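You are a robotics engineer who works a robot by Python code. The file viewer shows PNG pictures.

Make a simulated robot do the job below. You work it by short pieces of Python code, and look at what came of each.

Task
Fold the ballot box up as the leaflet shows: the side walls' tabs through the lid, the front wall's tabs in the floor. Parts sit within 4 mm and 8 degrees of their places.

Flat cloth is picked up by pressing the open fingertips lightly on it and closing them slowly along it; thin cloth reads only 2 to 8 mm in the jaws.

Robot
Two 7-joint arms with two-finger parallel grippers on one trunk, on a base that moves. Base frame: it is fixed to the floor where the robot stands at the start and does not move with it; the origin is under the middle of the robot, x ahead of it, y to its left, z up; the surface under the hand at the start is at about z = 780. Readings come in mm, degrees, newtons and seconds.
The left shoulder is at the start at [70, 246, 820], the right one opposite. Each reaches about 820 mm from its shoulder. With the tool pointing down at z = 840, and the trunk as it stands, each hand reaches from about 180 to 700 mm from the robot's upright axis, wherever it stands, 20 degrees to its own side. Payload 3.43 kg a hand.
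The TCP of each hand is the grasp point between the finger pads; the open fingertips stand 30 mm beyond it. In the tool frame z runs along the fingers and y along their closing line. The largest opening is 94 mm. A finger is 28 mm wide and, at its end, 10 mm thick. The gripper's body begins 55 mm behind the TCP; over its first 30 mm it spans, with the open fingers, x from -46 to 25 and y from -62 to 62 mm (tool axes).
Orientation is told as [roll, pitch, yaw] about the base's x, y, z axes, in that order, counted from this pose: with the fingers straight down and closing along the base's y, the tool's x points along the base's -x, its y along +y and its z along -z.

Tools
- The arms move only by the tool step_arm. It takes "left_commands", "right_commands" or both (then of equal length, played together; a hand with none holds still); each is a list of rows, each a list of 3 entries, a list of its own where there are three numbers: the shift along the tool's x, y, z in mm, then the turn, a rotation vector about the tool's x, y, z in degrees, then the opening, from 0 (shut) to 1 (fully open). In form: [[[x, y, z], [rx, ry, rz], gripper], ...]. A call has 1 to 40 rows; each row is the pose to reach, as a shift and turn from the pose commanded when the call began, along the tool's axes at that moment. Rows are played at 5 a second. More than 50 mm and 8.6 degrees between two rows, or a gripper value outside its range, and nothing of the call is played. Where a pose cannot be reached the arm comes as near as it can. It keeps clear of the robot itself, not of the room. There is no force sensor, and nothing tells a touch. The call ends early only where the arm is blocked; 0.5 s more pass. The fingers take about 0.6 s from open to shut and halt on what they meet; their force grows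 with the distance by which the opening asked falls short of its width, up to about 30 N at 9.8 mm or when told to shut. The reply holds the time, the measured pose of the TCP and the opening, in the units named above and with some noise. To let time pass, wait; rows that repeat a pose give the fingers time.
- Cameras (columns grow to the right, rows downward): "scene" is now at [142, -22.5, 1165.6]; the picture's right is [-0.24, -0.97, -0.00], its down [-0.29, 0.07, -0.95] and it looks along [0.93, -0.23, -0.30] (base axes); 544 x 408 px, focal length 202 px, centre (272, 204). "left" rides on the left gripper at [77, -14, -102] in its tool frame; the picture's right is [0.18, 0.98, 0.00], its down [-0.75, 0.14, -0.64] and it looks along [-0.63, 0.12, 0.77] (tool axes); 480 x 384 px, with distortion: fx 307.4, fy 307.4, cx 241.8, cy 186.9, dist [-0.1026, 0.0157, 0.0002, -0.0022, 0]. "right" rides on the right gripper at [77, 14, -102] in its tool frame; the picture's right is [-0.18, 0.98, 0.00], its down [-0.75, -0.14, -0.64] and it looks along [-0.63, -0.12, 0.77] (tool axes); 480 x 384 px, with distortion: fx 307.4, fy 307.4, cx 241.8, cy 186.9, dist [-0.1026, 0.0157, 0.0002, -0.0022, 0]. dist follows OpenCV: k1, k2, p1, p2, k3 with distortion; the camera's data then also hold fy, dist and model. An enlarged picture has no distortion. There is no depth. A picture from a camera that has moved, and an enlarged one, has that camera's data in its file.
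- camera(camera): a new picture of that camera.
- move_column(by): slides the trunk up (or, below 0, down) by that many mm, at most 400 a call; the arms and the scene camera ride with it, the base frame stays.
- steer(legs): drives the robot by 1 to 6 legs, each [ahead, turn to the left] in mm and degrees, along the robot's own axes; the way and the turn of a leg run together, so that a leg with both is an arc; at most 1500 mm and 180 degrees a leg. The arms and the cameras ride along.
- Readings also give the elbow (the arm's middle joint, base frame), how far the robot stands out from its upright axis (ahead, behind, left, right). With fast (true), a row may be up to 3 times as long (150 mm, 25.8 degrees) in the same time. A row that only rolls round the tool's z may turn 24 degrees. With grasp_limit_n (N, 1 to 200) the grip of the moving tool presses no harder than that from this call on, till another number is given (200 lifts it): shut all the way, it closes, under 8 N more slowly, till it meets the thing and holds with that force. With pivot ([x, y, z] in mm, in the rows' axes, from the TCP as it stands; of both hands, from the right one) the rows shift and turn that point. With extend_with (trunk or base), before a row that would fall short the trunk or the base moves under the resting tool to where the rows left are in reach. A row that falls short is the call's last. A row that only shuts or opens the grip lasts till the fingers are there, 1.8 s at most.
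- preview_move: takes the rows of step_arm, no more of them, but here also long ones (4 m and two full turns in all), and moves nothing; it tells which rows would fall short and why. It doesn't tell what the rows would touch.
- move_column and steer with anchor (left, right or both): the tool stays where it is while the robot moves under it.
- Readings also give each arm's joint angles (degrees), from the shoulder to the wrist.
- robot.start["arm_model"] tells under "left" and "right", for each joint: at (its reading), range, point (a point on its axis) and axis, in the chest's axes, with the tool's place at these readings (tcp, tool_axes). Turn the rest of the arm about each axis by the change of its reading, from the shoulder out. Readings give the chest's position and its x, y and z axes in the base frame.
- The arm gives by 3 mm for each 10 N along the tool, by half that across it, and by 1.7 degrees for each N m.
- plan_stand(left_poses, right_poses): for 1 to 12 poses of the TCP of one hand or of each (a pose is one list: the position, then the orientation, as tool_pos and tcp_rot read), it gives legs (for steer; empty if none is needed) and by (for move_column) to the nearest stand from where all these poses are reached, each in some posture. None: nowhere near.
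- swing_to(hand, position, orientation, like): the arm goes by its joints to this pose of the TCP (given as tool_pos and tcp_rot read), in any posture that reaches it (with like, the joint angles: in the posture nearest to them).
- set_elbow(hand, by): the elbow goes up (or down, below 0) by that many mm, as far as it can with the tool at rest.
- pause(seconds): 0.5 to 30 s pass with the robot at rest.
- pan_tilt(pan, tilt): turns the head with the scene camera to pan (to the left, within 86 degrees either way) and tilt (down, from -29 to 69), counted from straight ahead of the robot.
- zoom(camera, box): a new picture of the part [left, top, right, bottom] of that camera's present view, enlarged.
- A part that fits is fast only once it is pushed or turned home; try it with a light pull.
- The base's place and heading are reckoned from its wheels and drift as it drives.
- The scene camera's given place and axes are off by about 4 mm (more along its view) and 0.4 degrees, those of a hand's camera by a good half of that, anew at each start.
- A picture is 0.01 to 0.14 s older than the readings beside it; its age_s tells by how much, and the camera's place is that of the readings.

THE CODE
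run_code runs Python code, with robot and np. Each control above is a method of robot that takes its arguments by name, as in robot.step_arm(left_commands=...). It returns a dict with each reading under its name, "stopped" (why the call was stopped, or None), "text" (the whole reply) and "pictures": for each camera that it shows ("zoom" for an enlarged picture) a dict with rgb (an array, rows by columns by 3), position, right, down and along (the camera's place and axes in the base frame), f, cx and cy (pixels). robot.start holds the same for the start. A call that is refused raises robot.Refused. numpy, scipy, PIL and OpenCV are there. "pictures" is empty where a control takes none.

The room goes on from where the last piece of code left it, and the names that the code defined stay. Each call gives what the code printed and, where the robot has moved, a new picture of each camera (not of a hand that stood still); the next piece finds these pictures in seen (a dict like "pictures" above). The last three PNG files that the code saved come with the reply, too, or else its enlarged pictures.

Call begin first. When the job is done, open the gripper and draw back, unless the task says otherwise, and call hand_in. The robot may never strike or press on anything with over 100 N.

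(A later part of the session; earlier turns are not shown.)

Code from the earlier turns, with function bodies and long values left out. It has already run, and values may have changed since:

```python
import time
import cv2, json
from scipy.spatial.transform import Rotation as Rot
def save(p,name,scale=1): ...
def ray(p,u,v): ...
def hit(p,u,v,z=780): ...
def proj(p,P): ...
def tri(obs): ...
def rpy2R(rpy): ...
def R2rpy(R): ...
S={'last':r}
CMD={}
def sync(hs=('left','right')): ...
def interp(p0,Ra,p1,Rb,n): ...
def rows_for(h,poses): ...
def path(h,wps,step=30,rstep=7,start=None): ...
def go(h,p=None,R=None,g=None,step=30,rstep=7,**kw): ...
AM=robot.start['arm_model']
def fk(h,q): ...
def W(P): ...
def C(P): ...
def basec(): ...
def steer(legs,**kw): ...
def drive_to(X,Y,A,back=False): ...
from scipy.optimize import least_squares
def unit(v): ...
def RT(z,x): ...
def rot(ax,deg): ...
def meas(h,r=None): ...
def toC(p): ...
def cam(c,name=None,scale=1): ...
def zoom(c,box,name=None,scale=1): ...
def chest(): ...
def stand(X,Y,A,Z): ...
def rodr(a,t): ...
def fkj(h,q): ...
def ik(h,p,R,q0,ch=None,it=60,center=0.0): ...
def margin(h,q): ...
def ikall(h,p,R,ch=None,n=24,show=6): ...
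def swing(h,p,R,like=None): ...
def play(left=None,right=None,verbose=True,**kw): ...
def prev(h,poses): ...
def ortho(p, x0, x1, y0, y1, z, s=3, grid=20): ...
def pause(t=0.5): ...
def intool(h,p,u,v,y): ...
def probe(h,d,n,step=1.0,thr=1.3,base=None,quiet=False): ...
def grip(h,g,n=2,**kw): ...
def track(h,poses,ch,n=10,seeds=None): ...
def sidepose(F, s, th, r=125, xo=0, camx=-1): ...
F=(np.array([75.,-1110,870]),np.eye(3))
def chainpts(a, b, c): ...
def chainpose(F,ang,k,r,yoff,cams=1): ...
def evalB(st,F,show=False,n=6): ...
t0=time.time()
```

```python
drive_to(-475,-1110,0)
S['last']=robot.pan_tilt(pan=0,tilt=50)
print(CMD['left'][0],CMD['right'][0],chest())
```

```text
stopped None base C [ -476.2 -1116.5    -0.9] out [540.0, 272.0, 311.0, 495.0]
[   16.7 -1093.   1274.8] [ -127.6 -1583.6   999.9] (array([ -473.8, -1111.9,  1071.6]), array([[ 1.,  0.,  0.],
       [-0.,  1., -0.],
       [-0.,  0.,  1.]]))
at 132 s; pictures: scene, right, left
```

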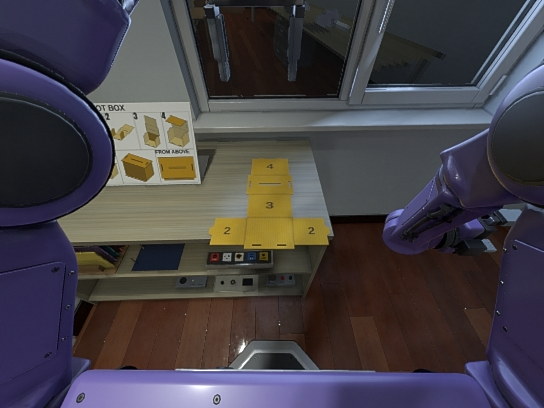

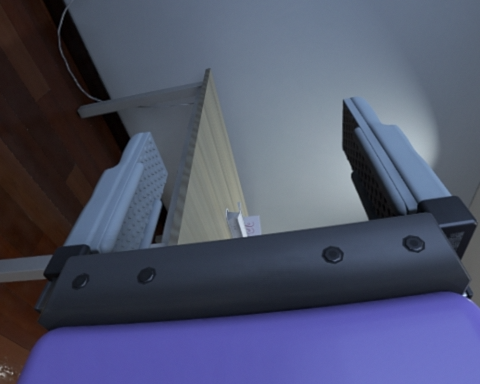

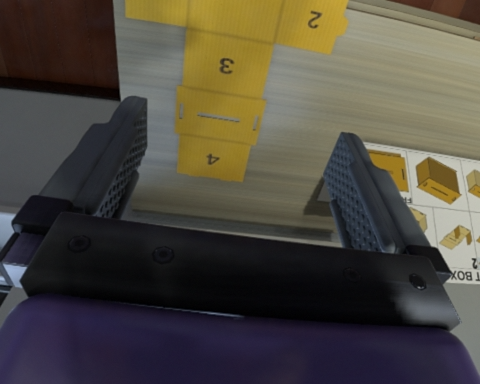

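```python
def ok(h,ps_):
    t=robot.preview_move(**{h+'_commands':rows_for(h,ps_[:40])})['text']
    return ('every row is in reach' in t),t
def trygo(h,p,R=None,g=None,**kw):
    ps_=path(h,[(p,R,g)],kw.pop('step',30),kw.pop('rstep',7));o,t=ok(h,ps_)
    if not o: print('NO',t);return False
    play(**{h:ps_},**kw);return True
def shot(c,box=None,name=None,scale=2):
    p=cam(c) if box is None else zoom(c,box)
    if c!='scene': p['tcp']=meas(c)
    p['cam']=c
    if name: save(p,name,scale)
    return p
CAL=[]
pause();CAL.append(shot('left',[100,0,360,208]))
CAL.append(shot('scene',[195,145,345,258]))
for P,z,x in [([60,-1050,1080],[0.5,-0.3,-0.8],[0,0,1]),([0,-1000,980],[0.6,-0.4,-0.65],[0,0,1])]:
    print(P);ikall('left',P,RT(z,x),show=4)
print(S['last']['left_joint angles'],S['last']['right_joint angles'])
ikall('right',[0,-1300,1000],RT([0.6,0.4,-0.65],[0,0,1]),show=5);
```

```text
[60, -1050, 1080]
  m36 [128.  41.  74. 108.  78.  72.  18.] elbow [-205. -703. 1213.] wrist [ -36. -992. 1234.]
  m36 [108.  42.  97. 108.  60.  89.  13.] elbow [-174. -699. 1147.] wrist [ -36. -992. 1234.]
  m36 [ 119.   42.   85.  108.  -65.  -80. -118.] elbow [-190. -698. 1182.] wrist [ -36. -992. 1233.]
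  m7 [ -50.  140. -108.  108.  -61.  -70. -122.] elbow [-209. -705. 1220.] wrist [ -36. -992. 1233.]
[0, -1000, 980]
  m8 [160.  40.  26. 136.  59.  24.  67.] elbow [-292. -691. 1277.] wrist [-117. -922. 1107.]
  m8 [139.  59.  48. 136.  55.  46.  45.] elbow [-269. -633. 1186.] wrist [-117. -922. 1107.]
  m8 [108.  66.  79. 136.  48.  61.  33.] elbow [-257. -616. 1111.] wrist [-117. -922. 1107.]
  m8 [ 88.  66.  99. 136.  44.  69.  26.] elbow [-252. -616. 1071.] wrist [-117. -922. 1107.]
[149.1, -12.8, 30.0, 32.2, 58.6, -153.2, 94.0] [150.4, -10.4, -8.5, 134.8, -60.5, -91.6, -79.6]
  m9 [110.  78.  80. 135.  63.  59.  14.] elbow [ -328. -1638.  1098.] wrist [ -117. -1378.  1127.]
  m9 [133.  76.  57. 135.  67.  53.  16.] elbow [ -333. -1636.  1124.] wrist [ -117. -1378.  1127.]
  m9 [ 116.   78.   74.  135.  -85.  -58. -135.] elbow [ -329. -1638.  1104.] wrist [ -117. -1378.  1127.]
  m9 [  87.   78.  105.  135.  -86.  -64. -134.] elbow [ -324. -1638.  1074.] wrist [ -117. -1378.  1127.]
  m9 [ -48.  104. -123.  135.  -85.  -54. -135.] elbow [ -333. -1636.  1122.] wrist [ -117. -1378.  1127.]
at 132 s; pictures: scene, 155_zoom.png, 156_zoom.png
```

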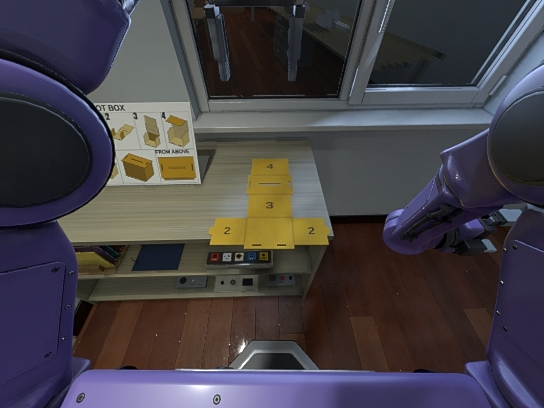

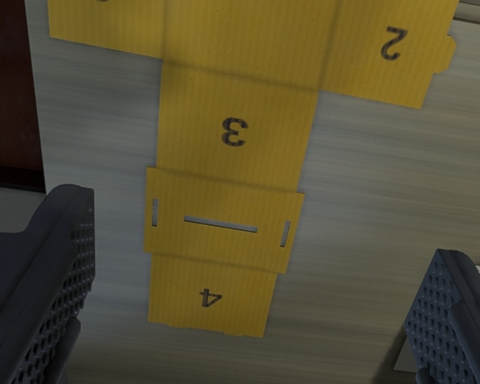

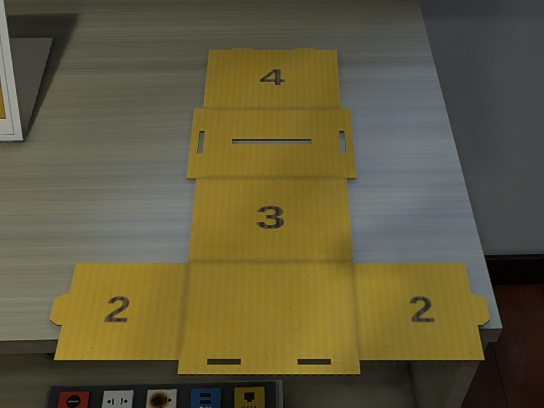

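```python
def views(h,lst):
    for P,z,x in lst:
        R=RT(z,x)
        if not trygo(h,P,R,1):
            try: swing(h,P,R)
            except robot.Refused as e: print('refused',e);continue
        pause(0.7);CAL.append(shot(h));
views('left',[([20,-1090,1100],[0.15,-0.1,-1],[-1,0,0]),([0,-1080,980],[0.2,-0.1,-1],[-1,0.3,0]),([90,-1000,1000],[0.1,-0.55,-0.8],[0,-1,0]),([40,-1050,1050],[0.55,-0.3,-0.75],[0,0,1]),([20,-1080,900],[0.7,-0.3,-0.65],[0,0,1])])
def mosaic(ims,name,cols=3):
    ims=[i['rgb'] if isinstance(i,dict) else i for i in ims];h=max(i.shape[0] for i in ims);w=max(i.shape[1] for i in ims)
    M=np.zeros((h*((len(ims)+cols-1)//cols),w*cols,3),np.uint8)
    for k,i in enumerate(ims): M[k//cols*h:k//cols*h+i.shape[0],k%cols*w:k%cols*w+i.shape[1]]=i
    save(M,name)
mosaic(CAL[2:],'a.png')
```

```text
left at [   21.  -1092.   1100.8] err [ 1.  -2.   0.8] roterr [-0.   0.1 -0.2] grip 93.8 q [164.  -6.  27.  87.  20. -78.  51.] elb [-298. -907. 1339.]
left at [    0.4 -1078.9   980. ] err [0.4 1.1 0. ] roterr [-0.   0.  -0.2] grip 93.8 q [161.  -5.  28. 106.   5. -49.  30.] elb [-281. -908. 1338.]
left at [   91.2 -1000.1  1000.4] err [ 1.2 -0.1  0.4] roterr [ 0.1 -0.  -0.1] grip 93.8 q [149.   8.  10.  91.  45. -62.  92.] elb [-227. -838. 1305.]
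NO left hand would fall short: row 9 (row 9: joint 1, 7 at its end (1 is at the shoulder); short by 7.0 mm and 5.0 degrees; another posture of the arm reaches the last pose; with extend_with the robot looks for a place from which the rows are in reach)
swing None [   40.8 -1050.1  1048.6] q [145.  37.  53. 118.  85.  52.  36.] elbow [-242.9 -714.8 1263.5]
left at [   18.7 -1080.1   900. ] err [-1.3 -0.1  0. ] roterr [-0.1 -0.1 -0.4] grip 93.8 q [127.  28.  47. 128.  25.  54.  91.] elb [-174. -752. 1213.]
at 148 s; pictures: scene, left, a.png
```

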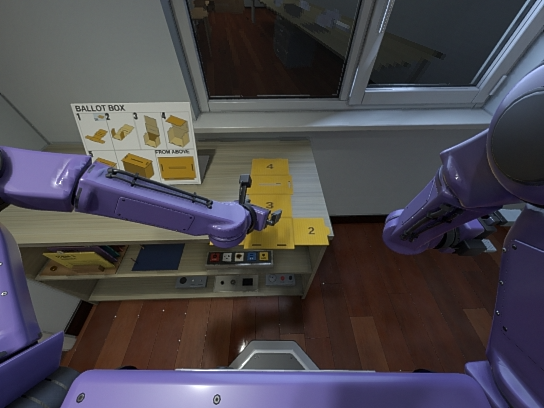

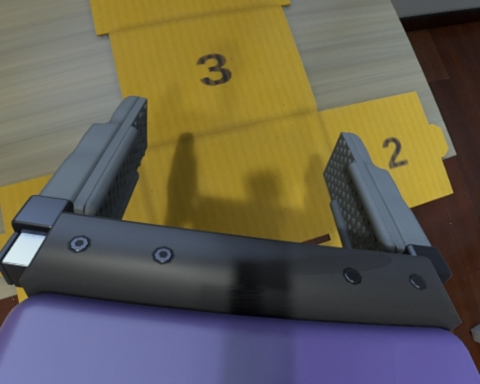

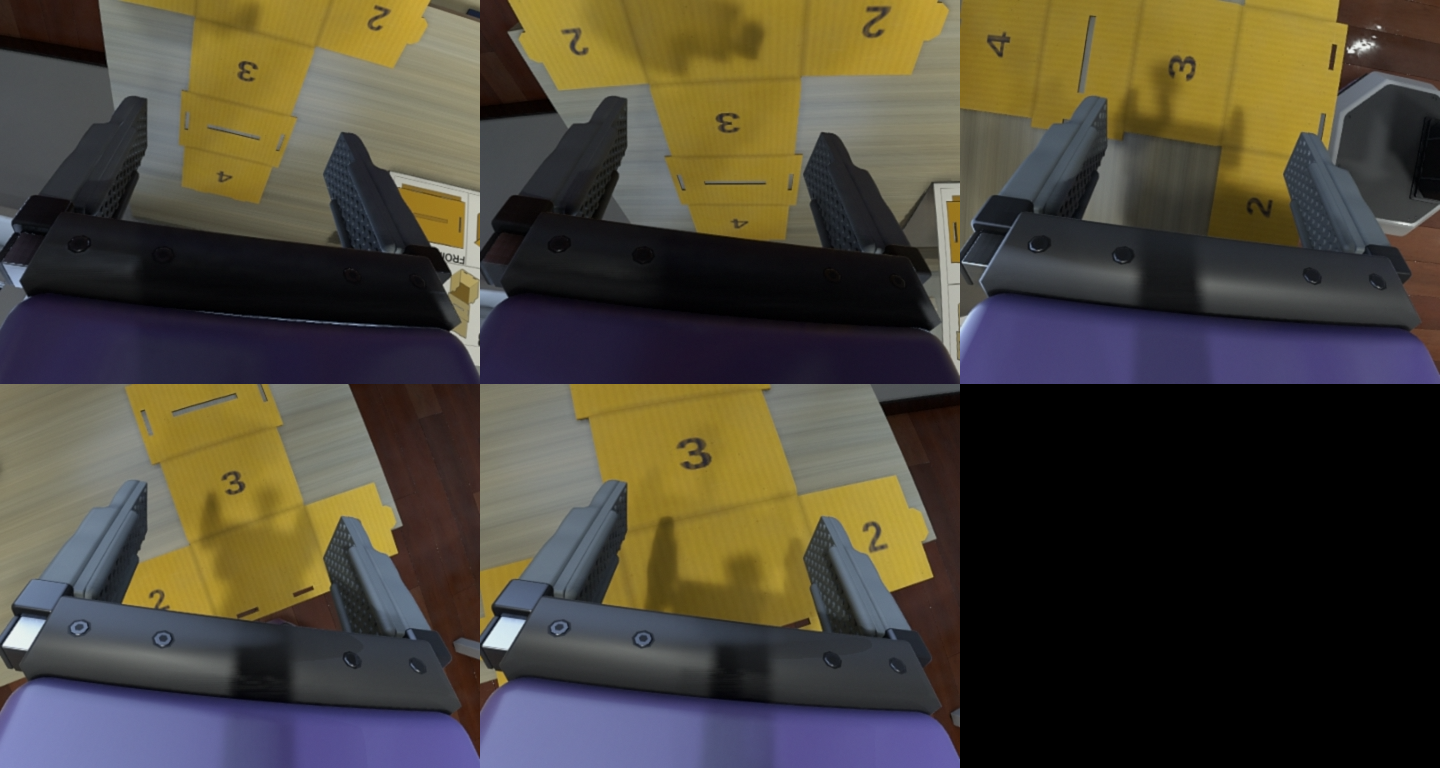

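```python
views('left',[([-30,-1000,900],[0.3,-0.75,-0.55],[0,0,1])])
trygo('left',[-20,-780,980],RT([0.3,-0.85,-0.4],[0,0,1]))
swing('right',[20,-1330,1050],RT([0.5,0.45,-0.7],[0,0,1]),like=[110,65,70,125,63,59,14])
views('right',[([20,-1180,1050],[0.55,0.3,-0.75],[0,0,1]),([20,-1140,900],[0.7,0.3,-0.65],[0,0,1]),([-30,-1220,900],[0.3,0.75,-0.55],[0,0,1]),([90,-1220,1000],[0.1,0.55,-0.8],[0,1,0]),([0,-1140,980],[0.2,0.1,-1],[-1,0.5,0]),([-20,-1130,1080],[0.15,0.1,-1],[-1,0,0])])
mosaic(CAL[7:],'a.png')
```

```text
left at [ -30.1 -999.9  901.5] err [-0.1  0.1  1.5] roterr [-0.  -0.1 -0.1] grip 93.8 q [144.  52.  18. 130.  24. -12.  75.] elb [-264. -644. 1203.]
left at [ -19.5 -780.   980.9] err [0.5 0.  0.9] roterr [ 0.  -0.2 -0.1] grip 93.8 q [170.  42. -27. 110.  58. -76.  74.] elb [-333. -662. 1270.]
swing None [   19.9 -1329.   1050.3] q [132.  75.  66. 122.  87.  64. -13.] elbow [ -330.1 -1635.2  1132. ]
right at [   20.  -1179.5  1050.1] err [-0.   0.5  0.1] roterr [ 0.2 -0.3 -0. ] grip 94.1 q [130.  44.  71. 120.  71.  66.  33.] elb [ -229. -1542.  1208.]
right at [   20.5 -1139.3   900.8] err [0.5 0.7 0.8] roterr [ 0.2 -0.1  0.4] grip 94.1 q [113.  33.  60. 126.  23.  62.  75.] elb [ -170. -1501.  1156.]
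right at [  -28.9 -1220.1   899.9] err [ 1.1 -0.1 -0.1] roterr [ 0.4 -0.3  0. ] grip 94.1 q [144.  41.  16. 128.  62. -18.  46.] elb [ -256. -1546.  1235.]
right at [   89.6 -1219.1   998.2] err [-0.4  0.9 -1.8] roterr [0.2 0.1 0.1] grip 94.1 q [147.   5.  11.  89.  48. -63.  92.] elb [ -229. -1379.  1301.]
right at [    0.3 -1139.7   981.7] err [0.3 0.3 1.7] roterr [0.3 0.2 0.1] grip 94.1 q [162. -10.  28. 104.  13. -50.  69.] elb [ -291. -1298.  1334.]
right at [  -21.5 -1131.1  1080.4] err [-1.5 -1.1  0.4] roterr [ 0.1 -0.4  0.1] grip 94.1 q [162.   4.  40.  97.   4. -73.  63.] elb [ -300. -1363.  1344.]
at 173 s; pictures: scene, right, left, a.png
```

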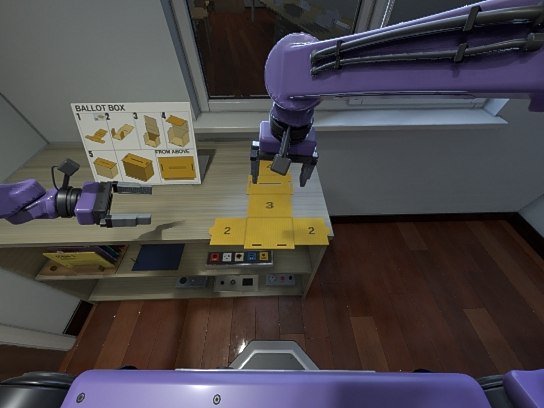

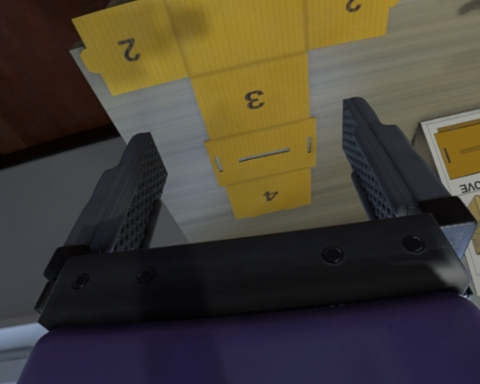

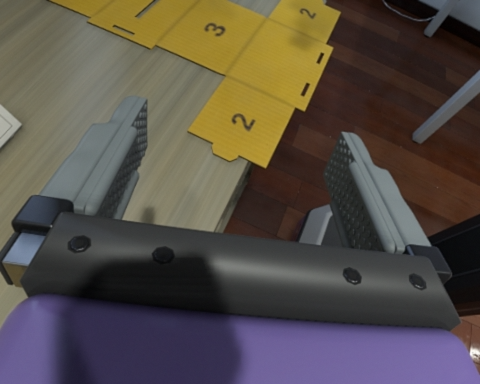

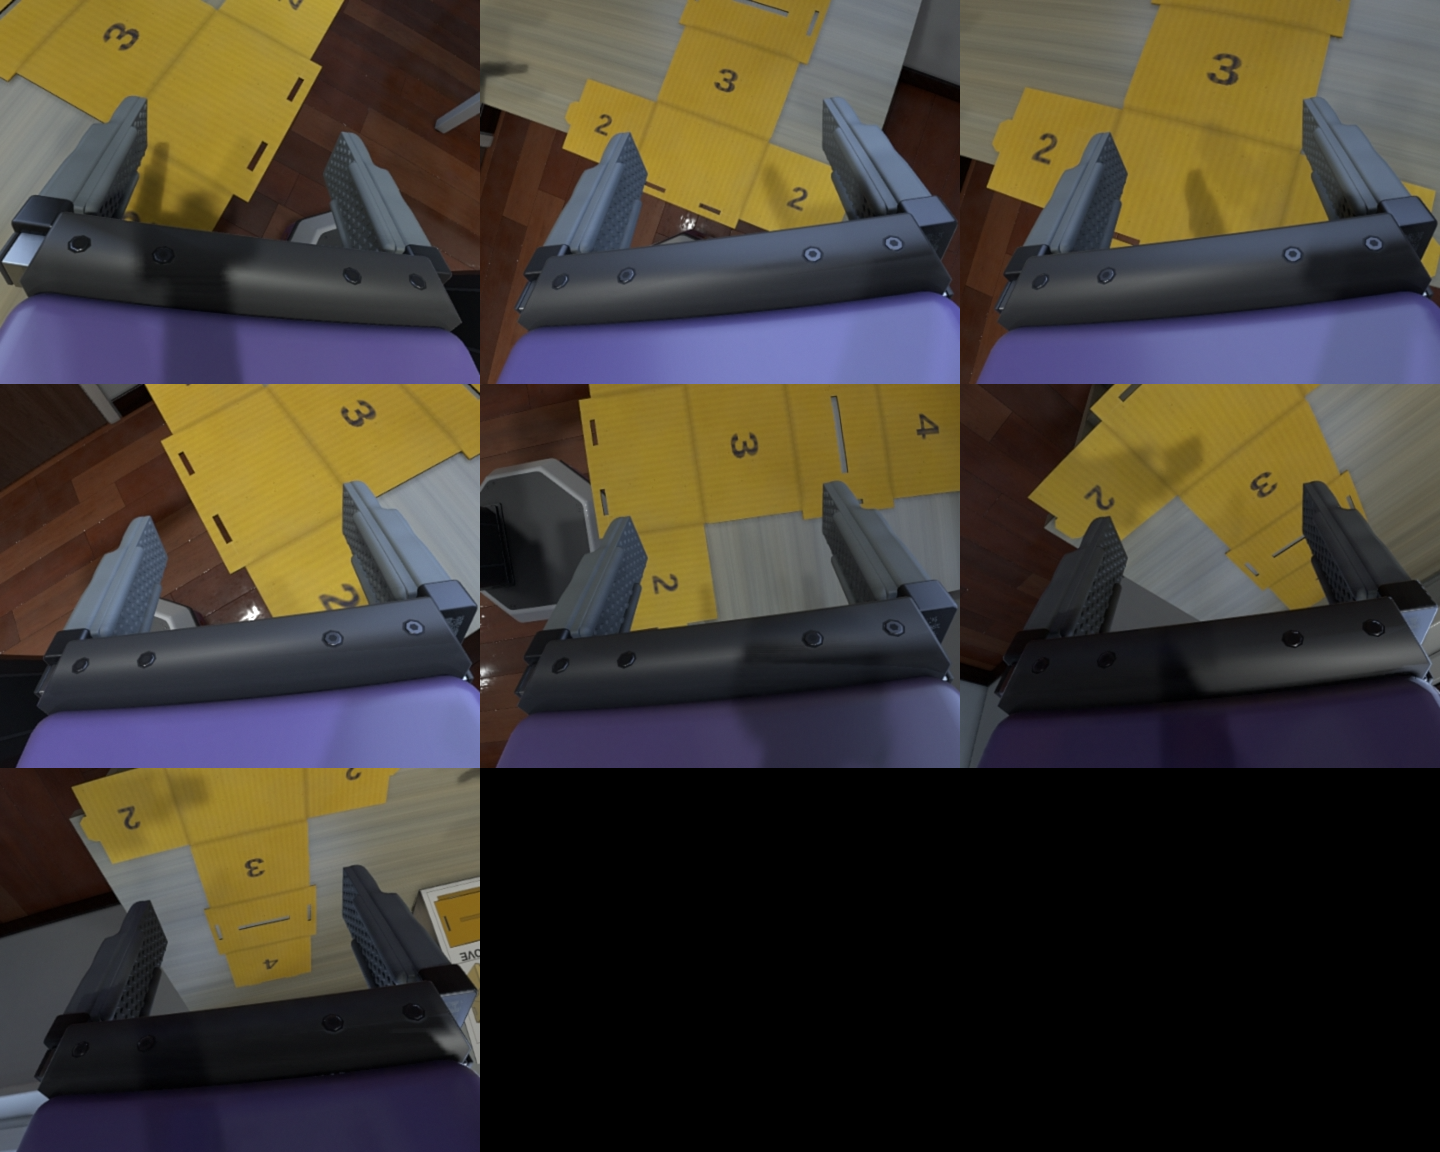

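```python
from scipy.ndimage import map_coordinates, gaussian_filter1d
DIM=dict(wf=78.5,Lf=119.5,sx0=-107.,sx1=-2.,sh=188.,th=200.,tx0=-71.5,tx1=-37.5,wb=80.,x1=111.,x2=221.,x3=331.,wl=90.5,wfr=80.,ls0=75.7,ls1=81.3,lsx0=148.,lsx1=183.5,fs0=-110.,fs1=-104.4,fy0=25.,fy1=54.3)
def flat_edges(D):
    E=[]  # (p0,p1,outward normal) in the flat blank
    def add(a,b,n,m=True):
        E.append((a,b,n))
        if m: E.append(((a[0],-a[1]),(b[0],-b[1]),(n[0],-n[1])))
    add((-D['Lf'],-D['wf']),(-D['Lf'],D['wf']),(-1,0),False)
    add((-D['Lf'],D['wf']),(D['sx0'],D['wf']),(0,1))
    add((D['sx0'],D['wf']),(D['sx0'],D['sh']),(-1,0));add((D['sx1'],D['wf']+5),(D['sx1'],D['sh']),(1,0))
    add((D['sx0'],D['sh']),(D['tx0'],D['sh']),(0,1));add((D['tx1'],D['sh']),(D['sx1'],D['sh']),(0,1))
    add((D['tx0']+6,D['th']),(D['tx1']-6,D['th']),(0,1))
    add((8,D['wb']),(D['x1']-3,D['wb']),(0,1));add((D['x1'],D['wl']),(D['x2'],D['wl']),(0,1));add((D['x2'],D['wfr']),(D['x3'],D['wfr']),(0,1))
    add((D['x3'],-24),(D['x3'],24),(1,0),False);add((D['x3'],56),(D['x3'],80),(1,0))
    add((D['x2'],D['wfr']),(D['x2'],D['wl']),(1,0));add((D['x1']-1.5,D['wb']),(D['x1']-1.5,D['wl']),(-1,0))
    return E
def samples(D,ns=None):
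    P=[];N=[];T=[];nn=[]
    for i,(a,b,n) in enumerate(flat_edges(D)):
        a=np.array(a,float);b=np.array(b,float);L=np.linalg.norm(b-a)
        k=ns[i] if ns else max(1,int((L-6)/6));nn.append(k)
        for t in (np.linspace(4/L,1-4/L,k) if k>1 else [0.5]):
            P.append([*(a+(b-a)*t),0]);N.append([*n,0]);T.append([*((b-a)/L),0])
    return np.array(P),np.array(N,float),np.array(T),nn
CC={c:np.zeros(6) for c in ('left','right','scene')}
def corr(p,c=None):
    c=CC[p['cam']] if c is None else c
    M=np.stack([p['right'],p['down'],p['along']],1);U,_,Vt=np.linalg.svd(M);M=U@Vt
    q=dict(p);q['position']=p['position']+M@c[:3];M=M@Rot.from_rotvec(np.radians(c[3:])).as_matrix()
    q['right'],q['down'],q['along']=M.T;return q
MASK={'right':np.array([(0,384),(15,330),(38,245),(95,175),(130,125),(158,125),(175,172),(160,240),(355,212),(335,150),(335,90),(370,88),(410,125),(452,190),(480,205),(480,384)],np.float32),
      'left':np.array([(0,384),(0,235),(20,192),(85,118),(122,88),(155,90),(155,150),(135,212),(335,235),(316,170),(335,124),(365,128),(400,170),(432,238),(460,260),(480,340),(480,384)],np.float32)}
def unmasked(p,P):
    if p['cam']=='scene': return np.ones(len(P),bool)
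    q=dict(p);q.update(f=307.4,fy=307.4,cx=241.8,cy=186.9,dist=[-0.1026,0.0157,0.0002,-0.0022,0])
    return np.array([cv2.pointPolygonTest(MASK[p['cam']],(float(u),float(v)),False)<0 for u,v in proj(q,P)])
def find_edges(p,P,N,T,rng,valid=None,thr=14):
    im=p['rgb'].astype(float);Y=im[...,1]-im[...,2];H,Wd=Y.shape
    uv=proj(p,P);t=proj(p,P+T*0.5)-uv;t/=np.linalg.norm(t,axis=1)[:,None];n=np.stack([t[:,1],-t[:,0]],1)
    n*=np.sign(((proj(p,P+N*0.5)-uv)*n).sum(1))[:,None]
    s=np.arange(-rng-3,rng+3.01,0.25)
    X=uv[:,None,:]+s[None,:,None]*n[:,None,:]
    pr=sum(map_coordinates(Y,[X[...,1]+k*t[:,None,1],X[...,0]+k*t[:,None,0]],order=1,mode='nearest') for k in (-1.5,0,1.5))/3
    g=-gaussian_filter1d(pr,3,axis=1,order=1)*4
    j=g[:,12:-12].argmax(1)+12;ii=np.arange(len(j))
    d=(g[ii,j-1]-g[ii,j+1])/(2*(g[ii,j-1]-2*g[ii,j]+g[ii,j+1])-1e-9)
    off=s[j]+0.25*np.clip(d,-1,1)
    depth=(P-p['position'])@p['along']
    ang=np.linalg.norm(P-p['position'],axis=1)
    good=(pr[ii,j-10]-pr[ii,j+10]>thr)&(j>12)&(j<len(s)-13)&(uv[:,0]>4)&(uv[:,0]<Wd-5)&(uv[:,1]>4)&(uv[:,1]<H-5)&(depth>0.5*ang)
    good&=unmasked(p,P) if valid is None else valid
    return good,uv+off[:,None]*n,n
keys=['wf','Lf','sx0','sx1','sh','th','wb','x1','x2','x3','wl','wfr']
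_,_,_,NS=samples(DIM)
b0=hit(CAL[1],267,263,784);print(b0)
def unpack(x):
    D=dict(DIM);D.update({k:DIM[k]+v for k,v in zip(keys,x[22:])})
    return D,x[:3],rot([0,0,1],x[3]),{'left':x[4:10],'right':x[10:16],'scene':x[16:22]}
x=np.r_[b0[0],b0[1],784,0,np.zeros(18+len(keys))]
for it,rng in enumerate((16,10,5,3,2)):
    D,o,R,cc=unpack(x);P,N,T,_=samples(D,NS)
    obs=[find_edges(corr(p,cc[p['cam']]),P@R.T+o,N@R.T,T@R.T,rng) for p in CAL]
    def res(x,split=False):
        D,o,R,cc=unpack(x);P=samples(D,NS)[0]@R.T+o;out=[]
        for p,(g,uv,n) in zip(CAL,obs): out.append(((proj(corr(p,cc[p['cam']]),P[g])-uv[g])*n[g]).sum(1)*(300/p['f']))
        if split: return out
        return np.concatenate(out+[x[4:22]*np.tile([.3,.3,.3,3,3,3],3),x[22:]*(3 if it<2 else 0.3)])
    x=least_squares(res,x,loss='soft_l1',f_scale=0.7).x
    print(it,[(len(r),round(float(np.median(np.abs(r))),2)) for r in res(x,True)])
D,o,R,cc=unpack(x);np.set_printoptions(precision=2);print(x[:4],cc,{k:round(float(D[k]),1) for k in keys})
```

```text
[   77.5 -1108.9   784. ]
0 [(158, 0.24), (226, 0.11), (146, 0.26), (135, 0.36), (72, 0.64), (105, 0.42), (68, 0.57), (58, 0.22), (113, 0.31), (66, 0.86), (59, 0.15), (73, 0.21), (101, 0.32), (170, 0.16)]
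1 [(159, 0.17), (228, 0.09), (149, 0.25), (127, 0.4), (71, 0.57), (103, 0.43), (66, 0.52), (60, 0.21), (115, 0.34), (67, 1.01), (58, 0.17), (74, 0.2), (106, 0.37), (170, 0.14)]
2 [(159, 0.19), (228, 0.07), (149, 0.21), (129, 0.4), (71, 0.61), (103, 0.37), (66, 0.49), (60, 0.16), (115, 0.34), (67, 1.01), (58, 0.25), (74, 0.23), (106, 0.4), (170, 0.17)]
3 [(159, 0.18), (228, 0.07), (149, 0.22), (129, 0.39), (71, 0.61), (103, 0.37), (66, 0.49), (60, 0.16), (114, 0.34), (68, 0.89), (58, 0.24), (74, 0.23), (106, 0.4), (170, 0.17)]
4 [(159, 0.19), (228, 0.07), (149, 0.21), (129, 0.39), (70, 0.61), (103, 0.37), (66, 0.52), (60, 0.17), (114, 0.33), (67, 0.78), (57, 0.22), (74, 0.23), (106, 0.4), (170, 0.17)]
[   78.9  -1105.2    780.99    -0.57] {'left': array([-2.15,  0.51,  1.95,  0.44,  0.11,  0.07]), 'right': array([-1.21, -2.75,  0.16, -0.24, -0.18,  0.02]), 'scene': array([-2.1 ,  2.63,  9.83, -0.03, -0.37, -0.23])} {'wf': 79.3, 'Lf': 120.9, 'sx0': -107.3, 'sx1': -1.6, 'sh': 189.5, 'th': 202.1, 'wb': 80.4, 'x1': 111.9, 'x2': 221.0, 'x3': 331.3, 'wl': 90.9, 'wfr': 80.4}
at 173 s; pictures: none, as the robot has not moved
```

```python
np.set_printoptions(precision=1)
CC.update(cc);DIM.update(D)
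def shot(c,box=None,name=None,scale=2):
    p=cam(c) if box is None else zoom(c,box)
    if c!='scene': p['tcp']=meas(c)
    p['cam']=c;p=corr(p)
    if name: save(p,name,scale)
    return p
print([hit(corr(CAL[1]),u,v,779) for u,v in [(5,341),(50,340),(501,328)]])
ch=chest()
HR=RT([1,0,0],[0,-1,0]);HL=RT([1,0,0],[0,1,0])
def showtrack(res,k=3):
    for y in res[:k]: print(' m',round(y[0]),np.round(y[1][0]),np.round(y[1][-1]),'elb',np.round(y[2][0]),np.round(y[2][-1]))
showtrack(track('right',[([-110,-1105,860],HR),([-110,-1105,781],HR),([-35,-1105,781],HR),([-35,-1105,860],HR),([-35,-1030,860],HR)],ch,30),6)
for Yc in (-1105,-1030):
    F=(np.array([79.,Yc,860]),np.eye(3));print(Yc)
    showtrack(track('left',[sidepose(F,1,t) for t in (0,20,40,60,80,100,110)],ch,20))
```

```text
[array([  -6. , -866.4,  779. ]), array([  -5.4, -906.8,  779. ]), array([    2.9, -1315.9,   779. ])]
 m 20 [  3.  18. 107. 124. 130. -91.   9.] [ 13.   1. 110. 104. 134. -87.   8.] elb [ -386. -1421.   787.] [ -332. -1340.   790.]
 m 20 [  23.   21.   93.  124. -103.  113.  130.] [ 34.   6.  95. 104. -90. 109. 136.] elb [ -299. -1437.   812.] [ -243. -1364.   831.]
 m 5 [  59.   15.   67.  124. -150. -159.   76.] [  72.   -0.   67.  104. -142. -142.   74.] elb [ -169. -1410.   911.] [ -137. -1335.   968.]
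-1105
 m 16 [ 89.  62.  55.  86.  41. -84. -14.] [142.  -7.  37.  83.  -5. -93.  76.] elb [-238. -626. 1051.] [-208. -926. 1281.]
 m 0 [ 113.   34.    5.   86.   91. -106.  -27.] [151. -23.  21.  83.  16. -86.  59.] elb [-163. -713. 1139.] [-251. -993. 1287.]
-1030
 m 27 [ 90.  65.  54.  77.  45. -98.  -6.] [141.   9.  40.  93. -19. -94.  80.] elb [-251. -618. 1051.] [-201. -844. 1282.]
 m 0 [ 111.   44.    8.   77.   84. -114.  -17.] [157. -23.  12.  93.  19. -77.  44.] elb [-188. -674. 1118.] [-270. -988. 1301.]
at 173 s; pictures: none, as the robot has not moved
```

```python
trygo('right',[-100,-1300,1000],RT([0.3,0.2,-1],[-1,0,0]))
q,e,pts=ik('right',[-110,-1250,900],HR,[23,21,93,124,-103,113,130],center=0.3);print(q,e)
q2,e,pts=ik('right',[-110,-1250,900],HR,[3,18,107,124,130,-91,9],center=0.3);print(q2,e)
for P,qq in (([-110,-1250,900],q2),([-110,-1250,900],q)):
    try: swing('right',P,HR,like=qq);break
    except robot.Refused as e: print(e)
```

```text
right at [ -101.4 -1300.8   999.9] err [-1.4 -0.8 -0.1] roterr [ 0.3 -0.1 -0. ] grip 94.1 q [158.  66.  44. 139. -47. -80.  87.] elb [ -340. -1617.  1188.]
[ 33.2  52.2  87.8 144.  -98.8 113.7 141.7] 0.08777032378907088
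[ -0.1  47.4 116.7 144.  135.4 -89.4  17.6] 0.08780800952076984
it found no way there; nothing moved
it found no way there; nothing moved
at 175 s; pictures: scene, right
```

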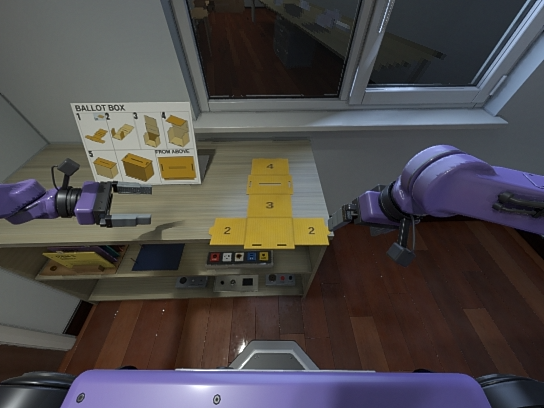

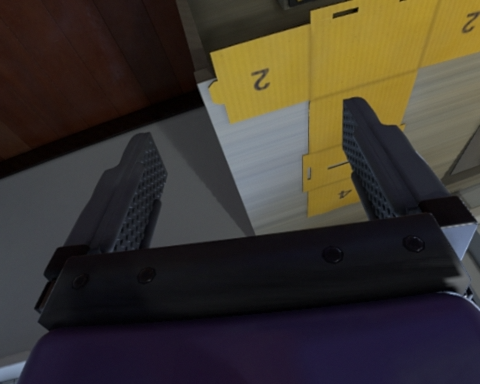

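```python
P=[10,-1130,940]
q,e,pts=ik('right',P,HR,[23,21,93,124,-103,113,130],center=0.3);print(q,e)
q2,e,pts=ik('right',P,HR,[3,18,107,124,130,-91,9],center=0.3);print(q2,e)
for qq in (q2,q):
    try: swing('right',P,HR,like=qq);break
    except robot.Refused as e: print(e)
```

```text
[ 41.   24.  105.  123.6 -74.  104.7 131. ] 1.622403494681333e-06
[  7.5   6.9 129.2 123.6 142.3 -72.8 -17.2] 7.479875893729246e-06
it found no way there; nothing moved
swing None [   10.8 -1129.8   940.4] q [ 90.  20.  66. 124. -56. 130. 153.] elbow [ -128.5 -1439.4  1060.9]
at 180 s; pictures: scene, right
```

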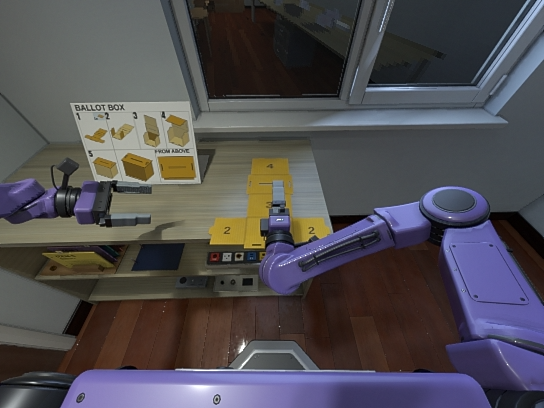

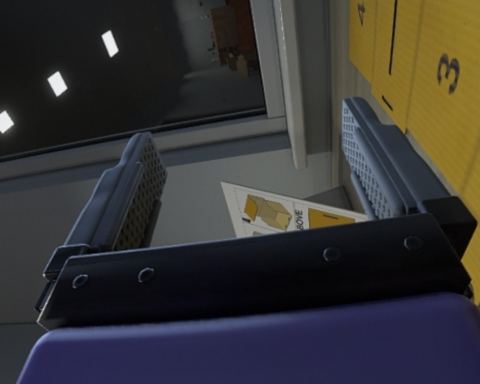

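```python
def elbow(h,by):
    r=robot.set_elbow(hand=h,by=by);S['last']=r;print('elbow',np.round(C(r[h+'_elbow'])),np.round(r[h+'_joint angles']))
elbow('right',-170)
ps_=path('right',[([-90,-1105,880],HR,0.5),([-90,-1105,781],HR,0.5)],step=20)
o_,t=ok('right',ps_);print(t)
if o_: play(right=ps_)
pause();p=shot('right',None,'a.png')
```

```text
elbow [ -209. -1459.   888.] [ 47.  26. 100. 124. -73. 109. 133.]
every row is in reach
right at [  -91.  -1105.7   778.6] err [-1.  -0.7 -2.4] roterr [-0.1  0.  -0.3] grip 47.0 q [  32.   20.   82.  110. -100.  118.  144.] elb [ -262. -1438.   829.]
at 185 s; pictures: scene, right, a.png
```

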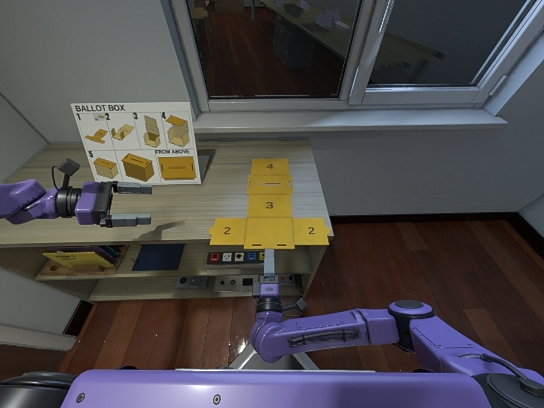

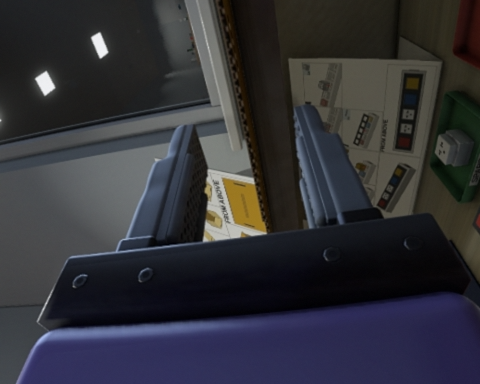

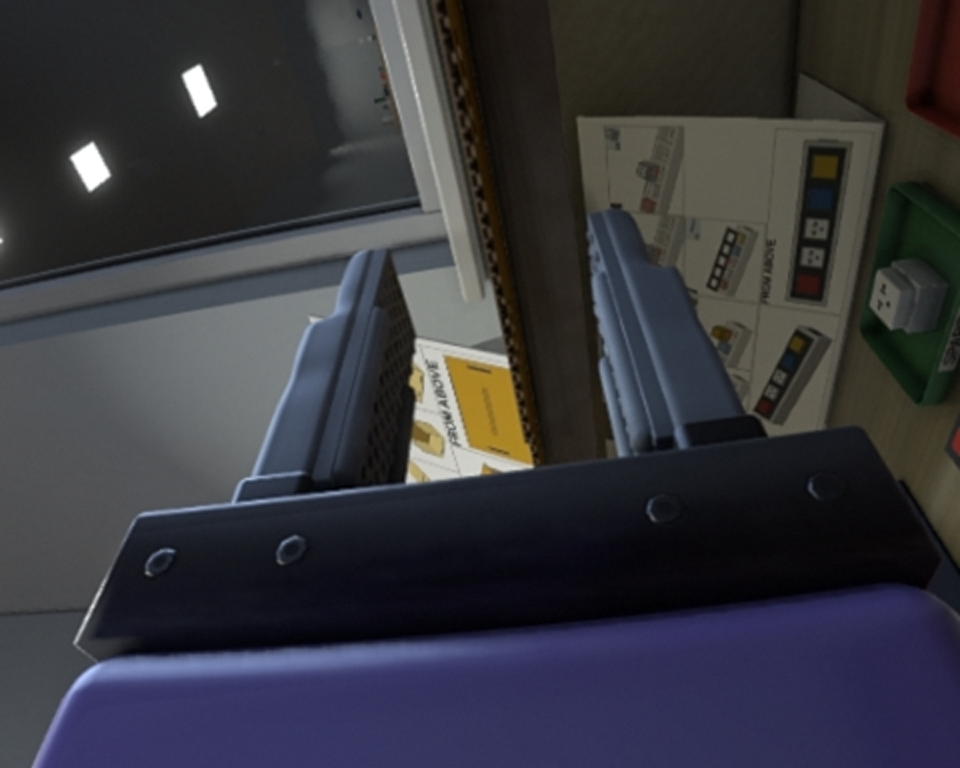

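```python
def hitp(p,u,v,P0,n):
    o,d=ray(p,u,v);return o+d*((np.array(P0)-o)@n)/(d@np.array(n))
def up(uv,s=2): return ((uv[0]+0.5)/s-0.5,(uv[1]+0.5)/s-0.5)
print(meas('right')[0])
z=shot('right',[200,40,300,120],'a.png')
print([hitp(p,*up(uv),[-42,0,0],[1,0,0]) for uv in [(441,10),(495,250),(527,420)]])
```

```text
[  -90.8 -1105.5   778.8]
[array([  -42. , -1162.7,   780.9]), array([  -42. , -1101.9,   779.7]), array([  -42. , -1036.2,   780.2])]
at 185 s; pictures: a.png
```

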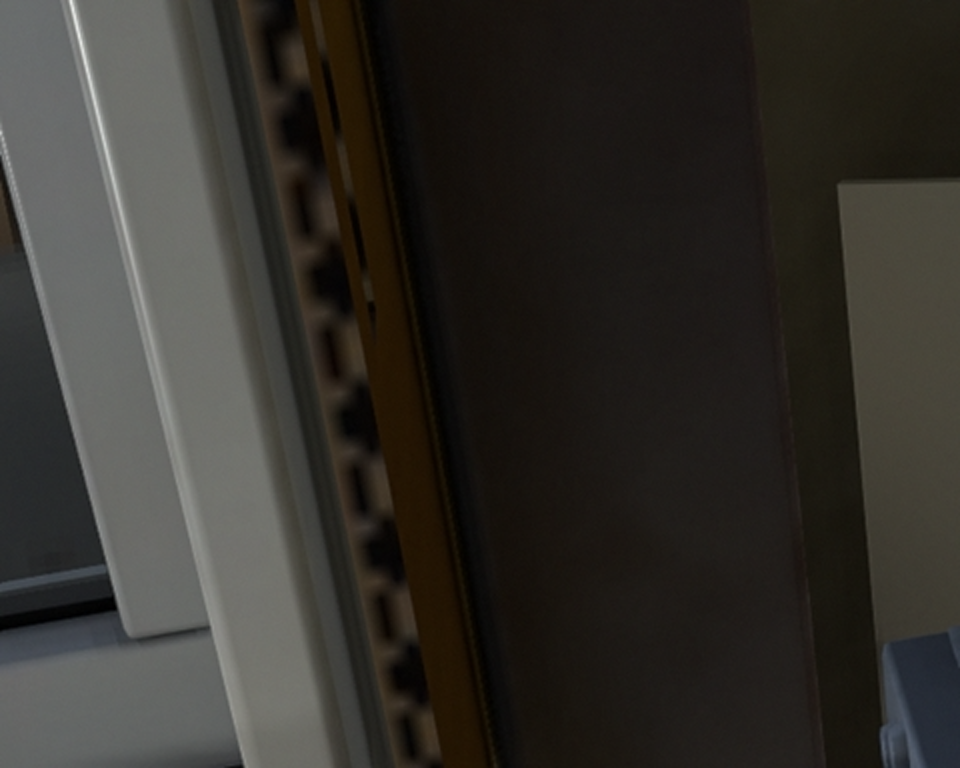

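```python
go('right',[-39,-1105,781.5],step=10)
grip('right',0.15);grip('right',0,n=3)
go('right',[-57,-1105,781.5],step=6)
grip('right',0.25,n=3)
go('right',[-39,-1105,781.5],step=6)
grip('right',0.15);grip('right',0,n=3)
go('right',[-39,-1105,865],step=10)
go('right',[-30,-1050,865],step=10)
pause();p=shot('scene',[165,130,345,265],'a.png')
```

```text
right at [  -40.3 -1104.5   781.7] err [-1.3  0.5  0.2] roterr [-0.2  0.1 -0.3] grip 47.0 q [ 38.  20.  83. 106. -90. 113. 150.] elb [ -237. -1433.   850.]
right at [  -40.1 -1104.1   781.1] err [-1.1  0.9 -0.4] roterr [-0.2  0.1 -0.3] grip 14.6 q [ 39.  20.  83. 106. -90. 113. 150.] elb [ -234. -1432.   848.]
right at [  -40.1 -1104.1   781. ] err [-1.1  0.9 -0.5] roterr [-0.1  0.  -0.3] grip 6.4 q [ 39.  20.  83. 106. -90. 113. 150.] elb [ -234. -1432.   848.]
right at [  -57.5 -1104.2   780.6] err [-0.5  0.8 -0.9] roterr [-0.1  0.1 -0.3] grip 6.4 q [ 36.  20.  83. 108. -94. 114. 148.] elb [ -245. -1434.   843.]
right at [  -57.4 -1104.1   780.5] err [-0.4  0.9 -1. ] roterr [-0.1  0.1 -0.3] grip 23.6 q [ 36.  20.  83. 108. -94. 114. 148.] elb [ -245. -1434.   843.]
right at [  -39.8 -1105.9   781.4] err [-0.8 -0.9 -0.1] roterr [-0.1  0.1 -0.3] grip 23.6 q [ 38.  20.  83. 106. -91. 112. 150.] elb [ -239. -1433.   846.]
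right at [  -39.6 -1105.9   781.3] err [-0.6 -0.9 -0.2] roterr [-0.1  0.1 -0.3] grip 14.4 q [ 38.  20.  83. 106. -91. 112. 150.] elb [ -239. -1433.   846.]
right at [  -39.7 -1105.8   781.3] err [-0.7 -0.8 -0.2] roterr [-0.1  0.  -0.3] grip 7.0 q [ 38.  20.  83. 106. -91. 112. 150.] elb [ -239. -1433.   846.]
right at [  -40.1 -1105.8   864.4] err [-1.1 -0.8 -0.6] roterr [-0.1  0.1 -0.3] grip 7.0 q [ 41.  21.  90. 118. -88. 116. 136.] elb [ -227. -1442.   858.]
right at [  -29.6 -1049.1   865.7] err [0.4 0.9 0.7] roterr [-0.1  0.1 -0.3] grip 7.0 q [ 41.  10.  90. 108. -87. 116. 135.] elb [ -217. -1383.   852.]
at 198 s; pictures: scene, right, a.png
```

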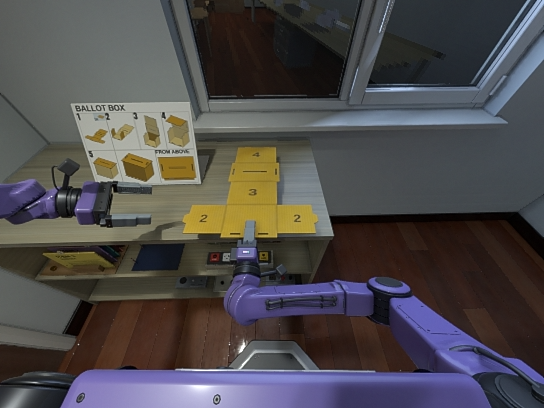

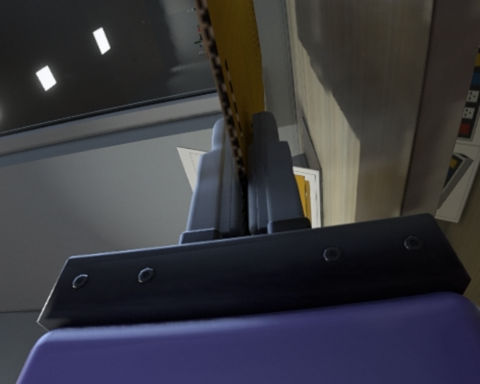

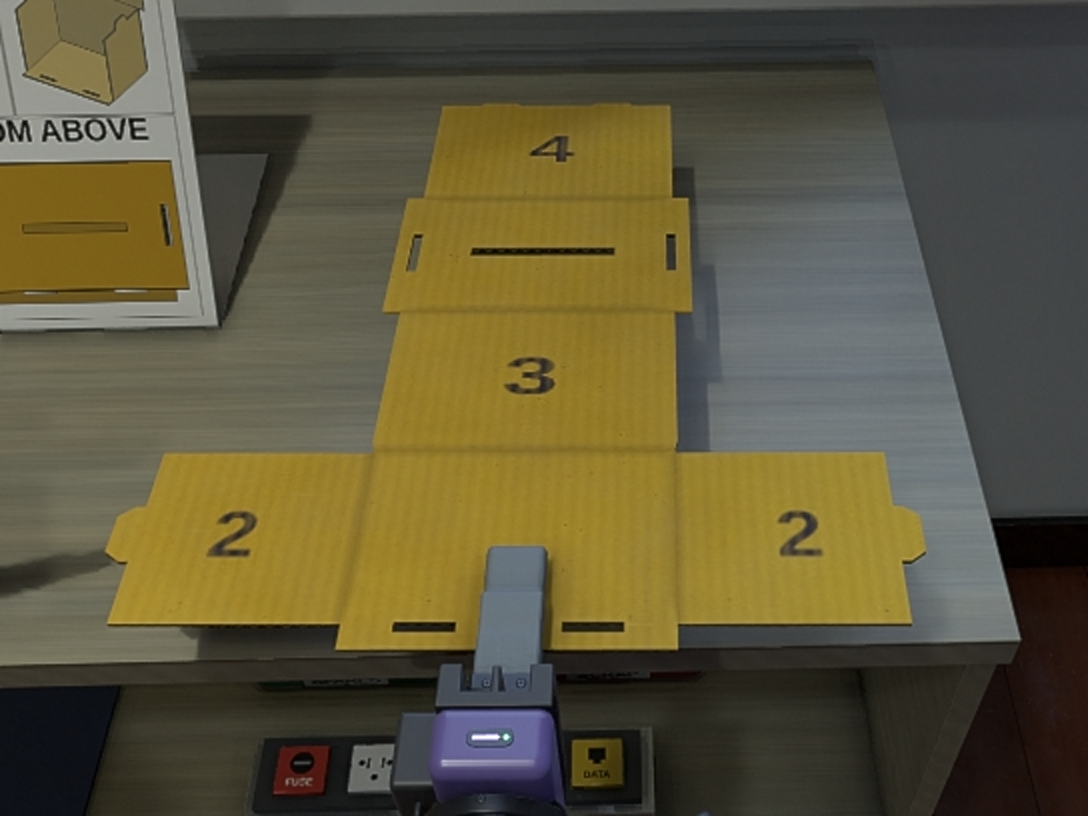

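```python
from matplotlib.path import Path as MP
```

```text
Traceback (most recent call last):
  File "code44", line 2, in <module>
    from matplotlib.path import Path as MP
ModuleNotFoundError: No module named 'matplotlib'
at 198 s; pictures: none, as the robot has not moved
```

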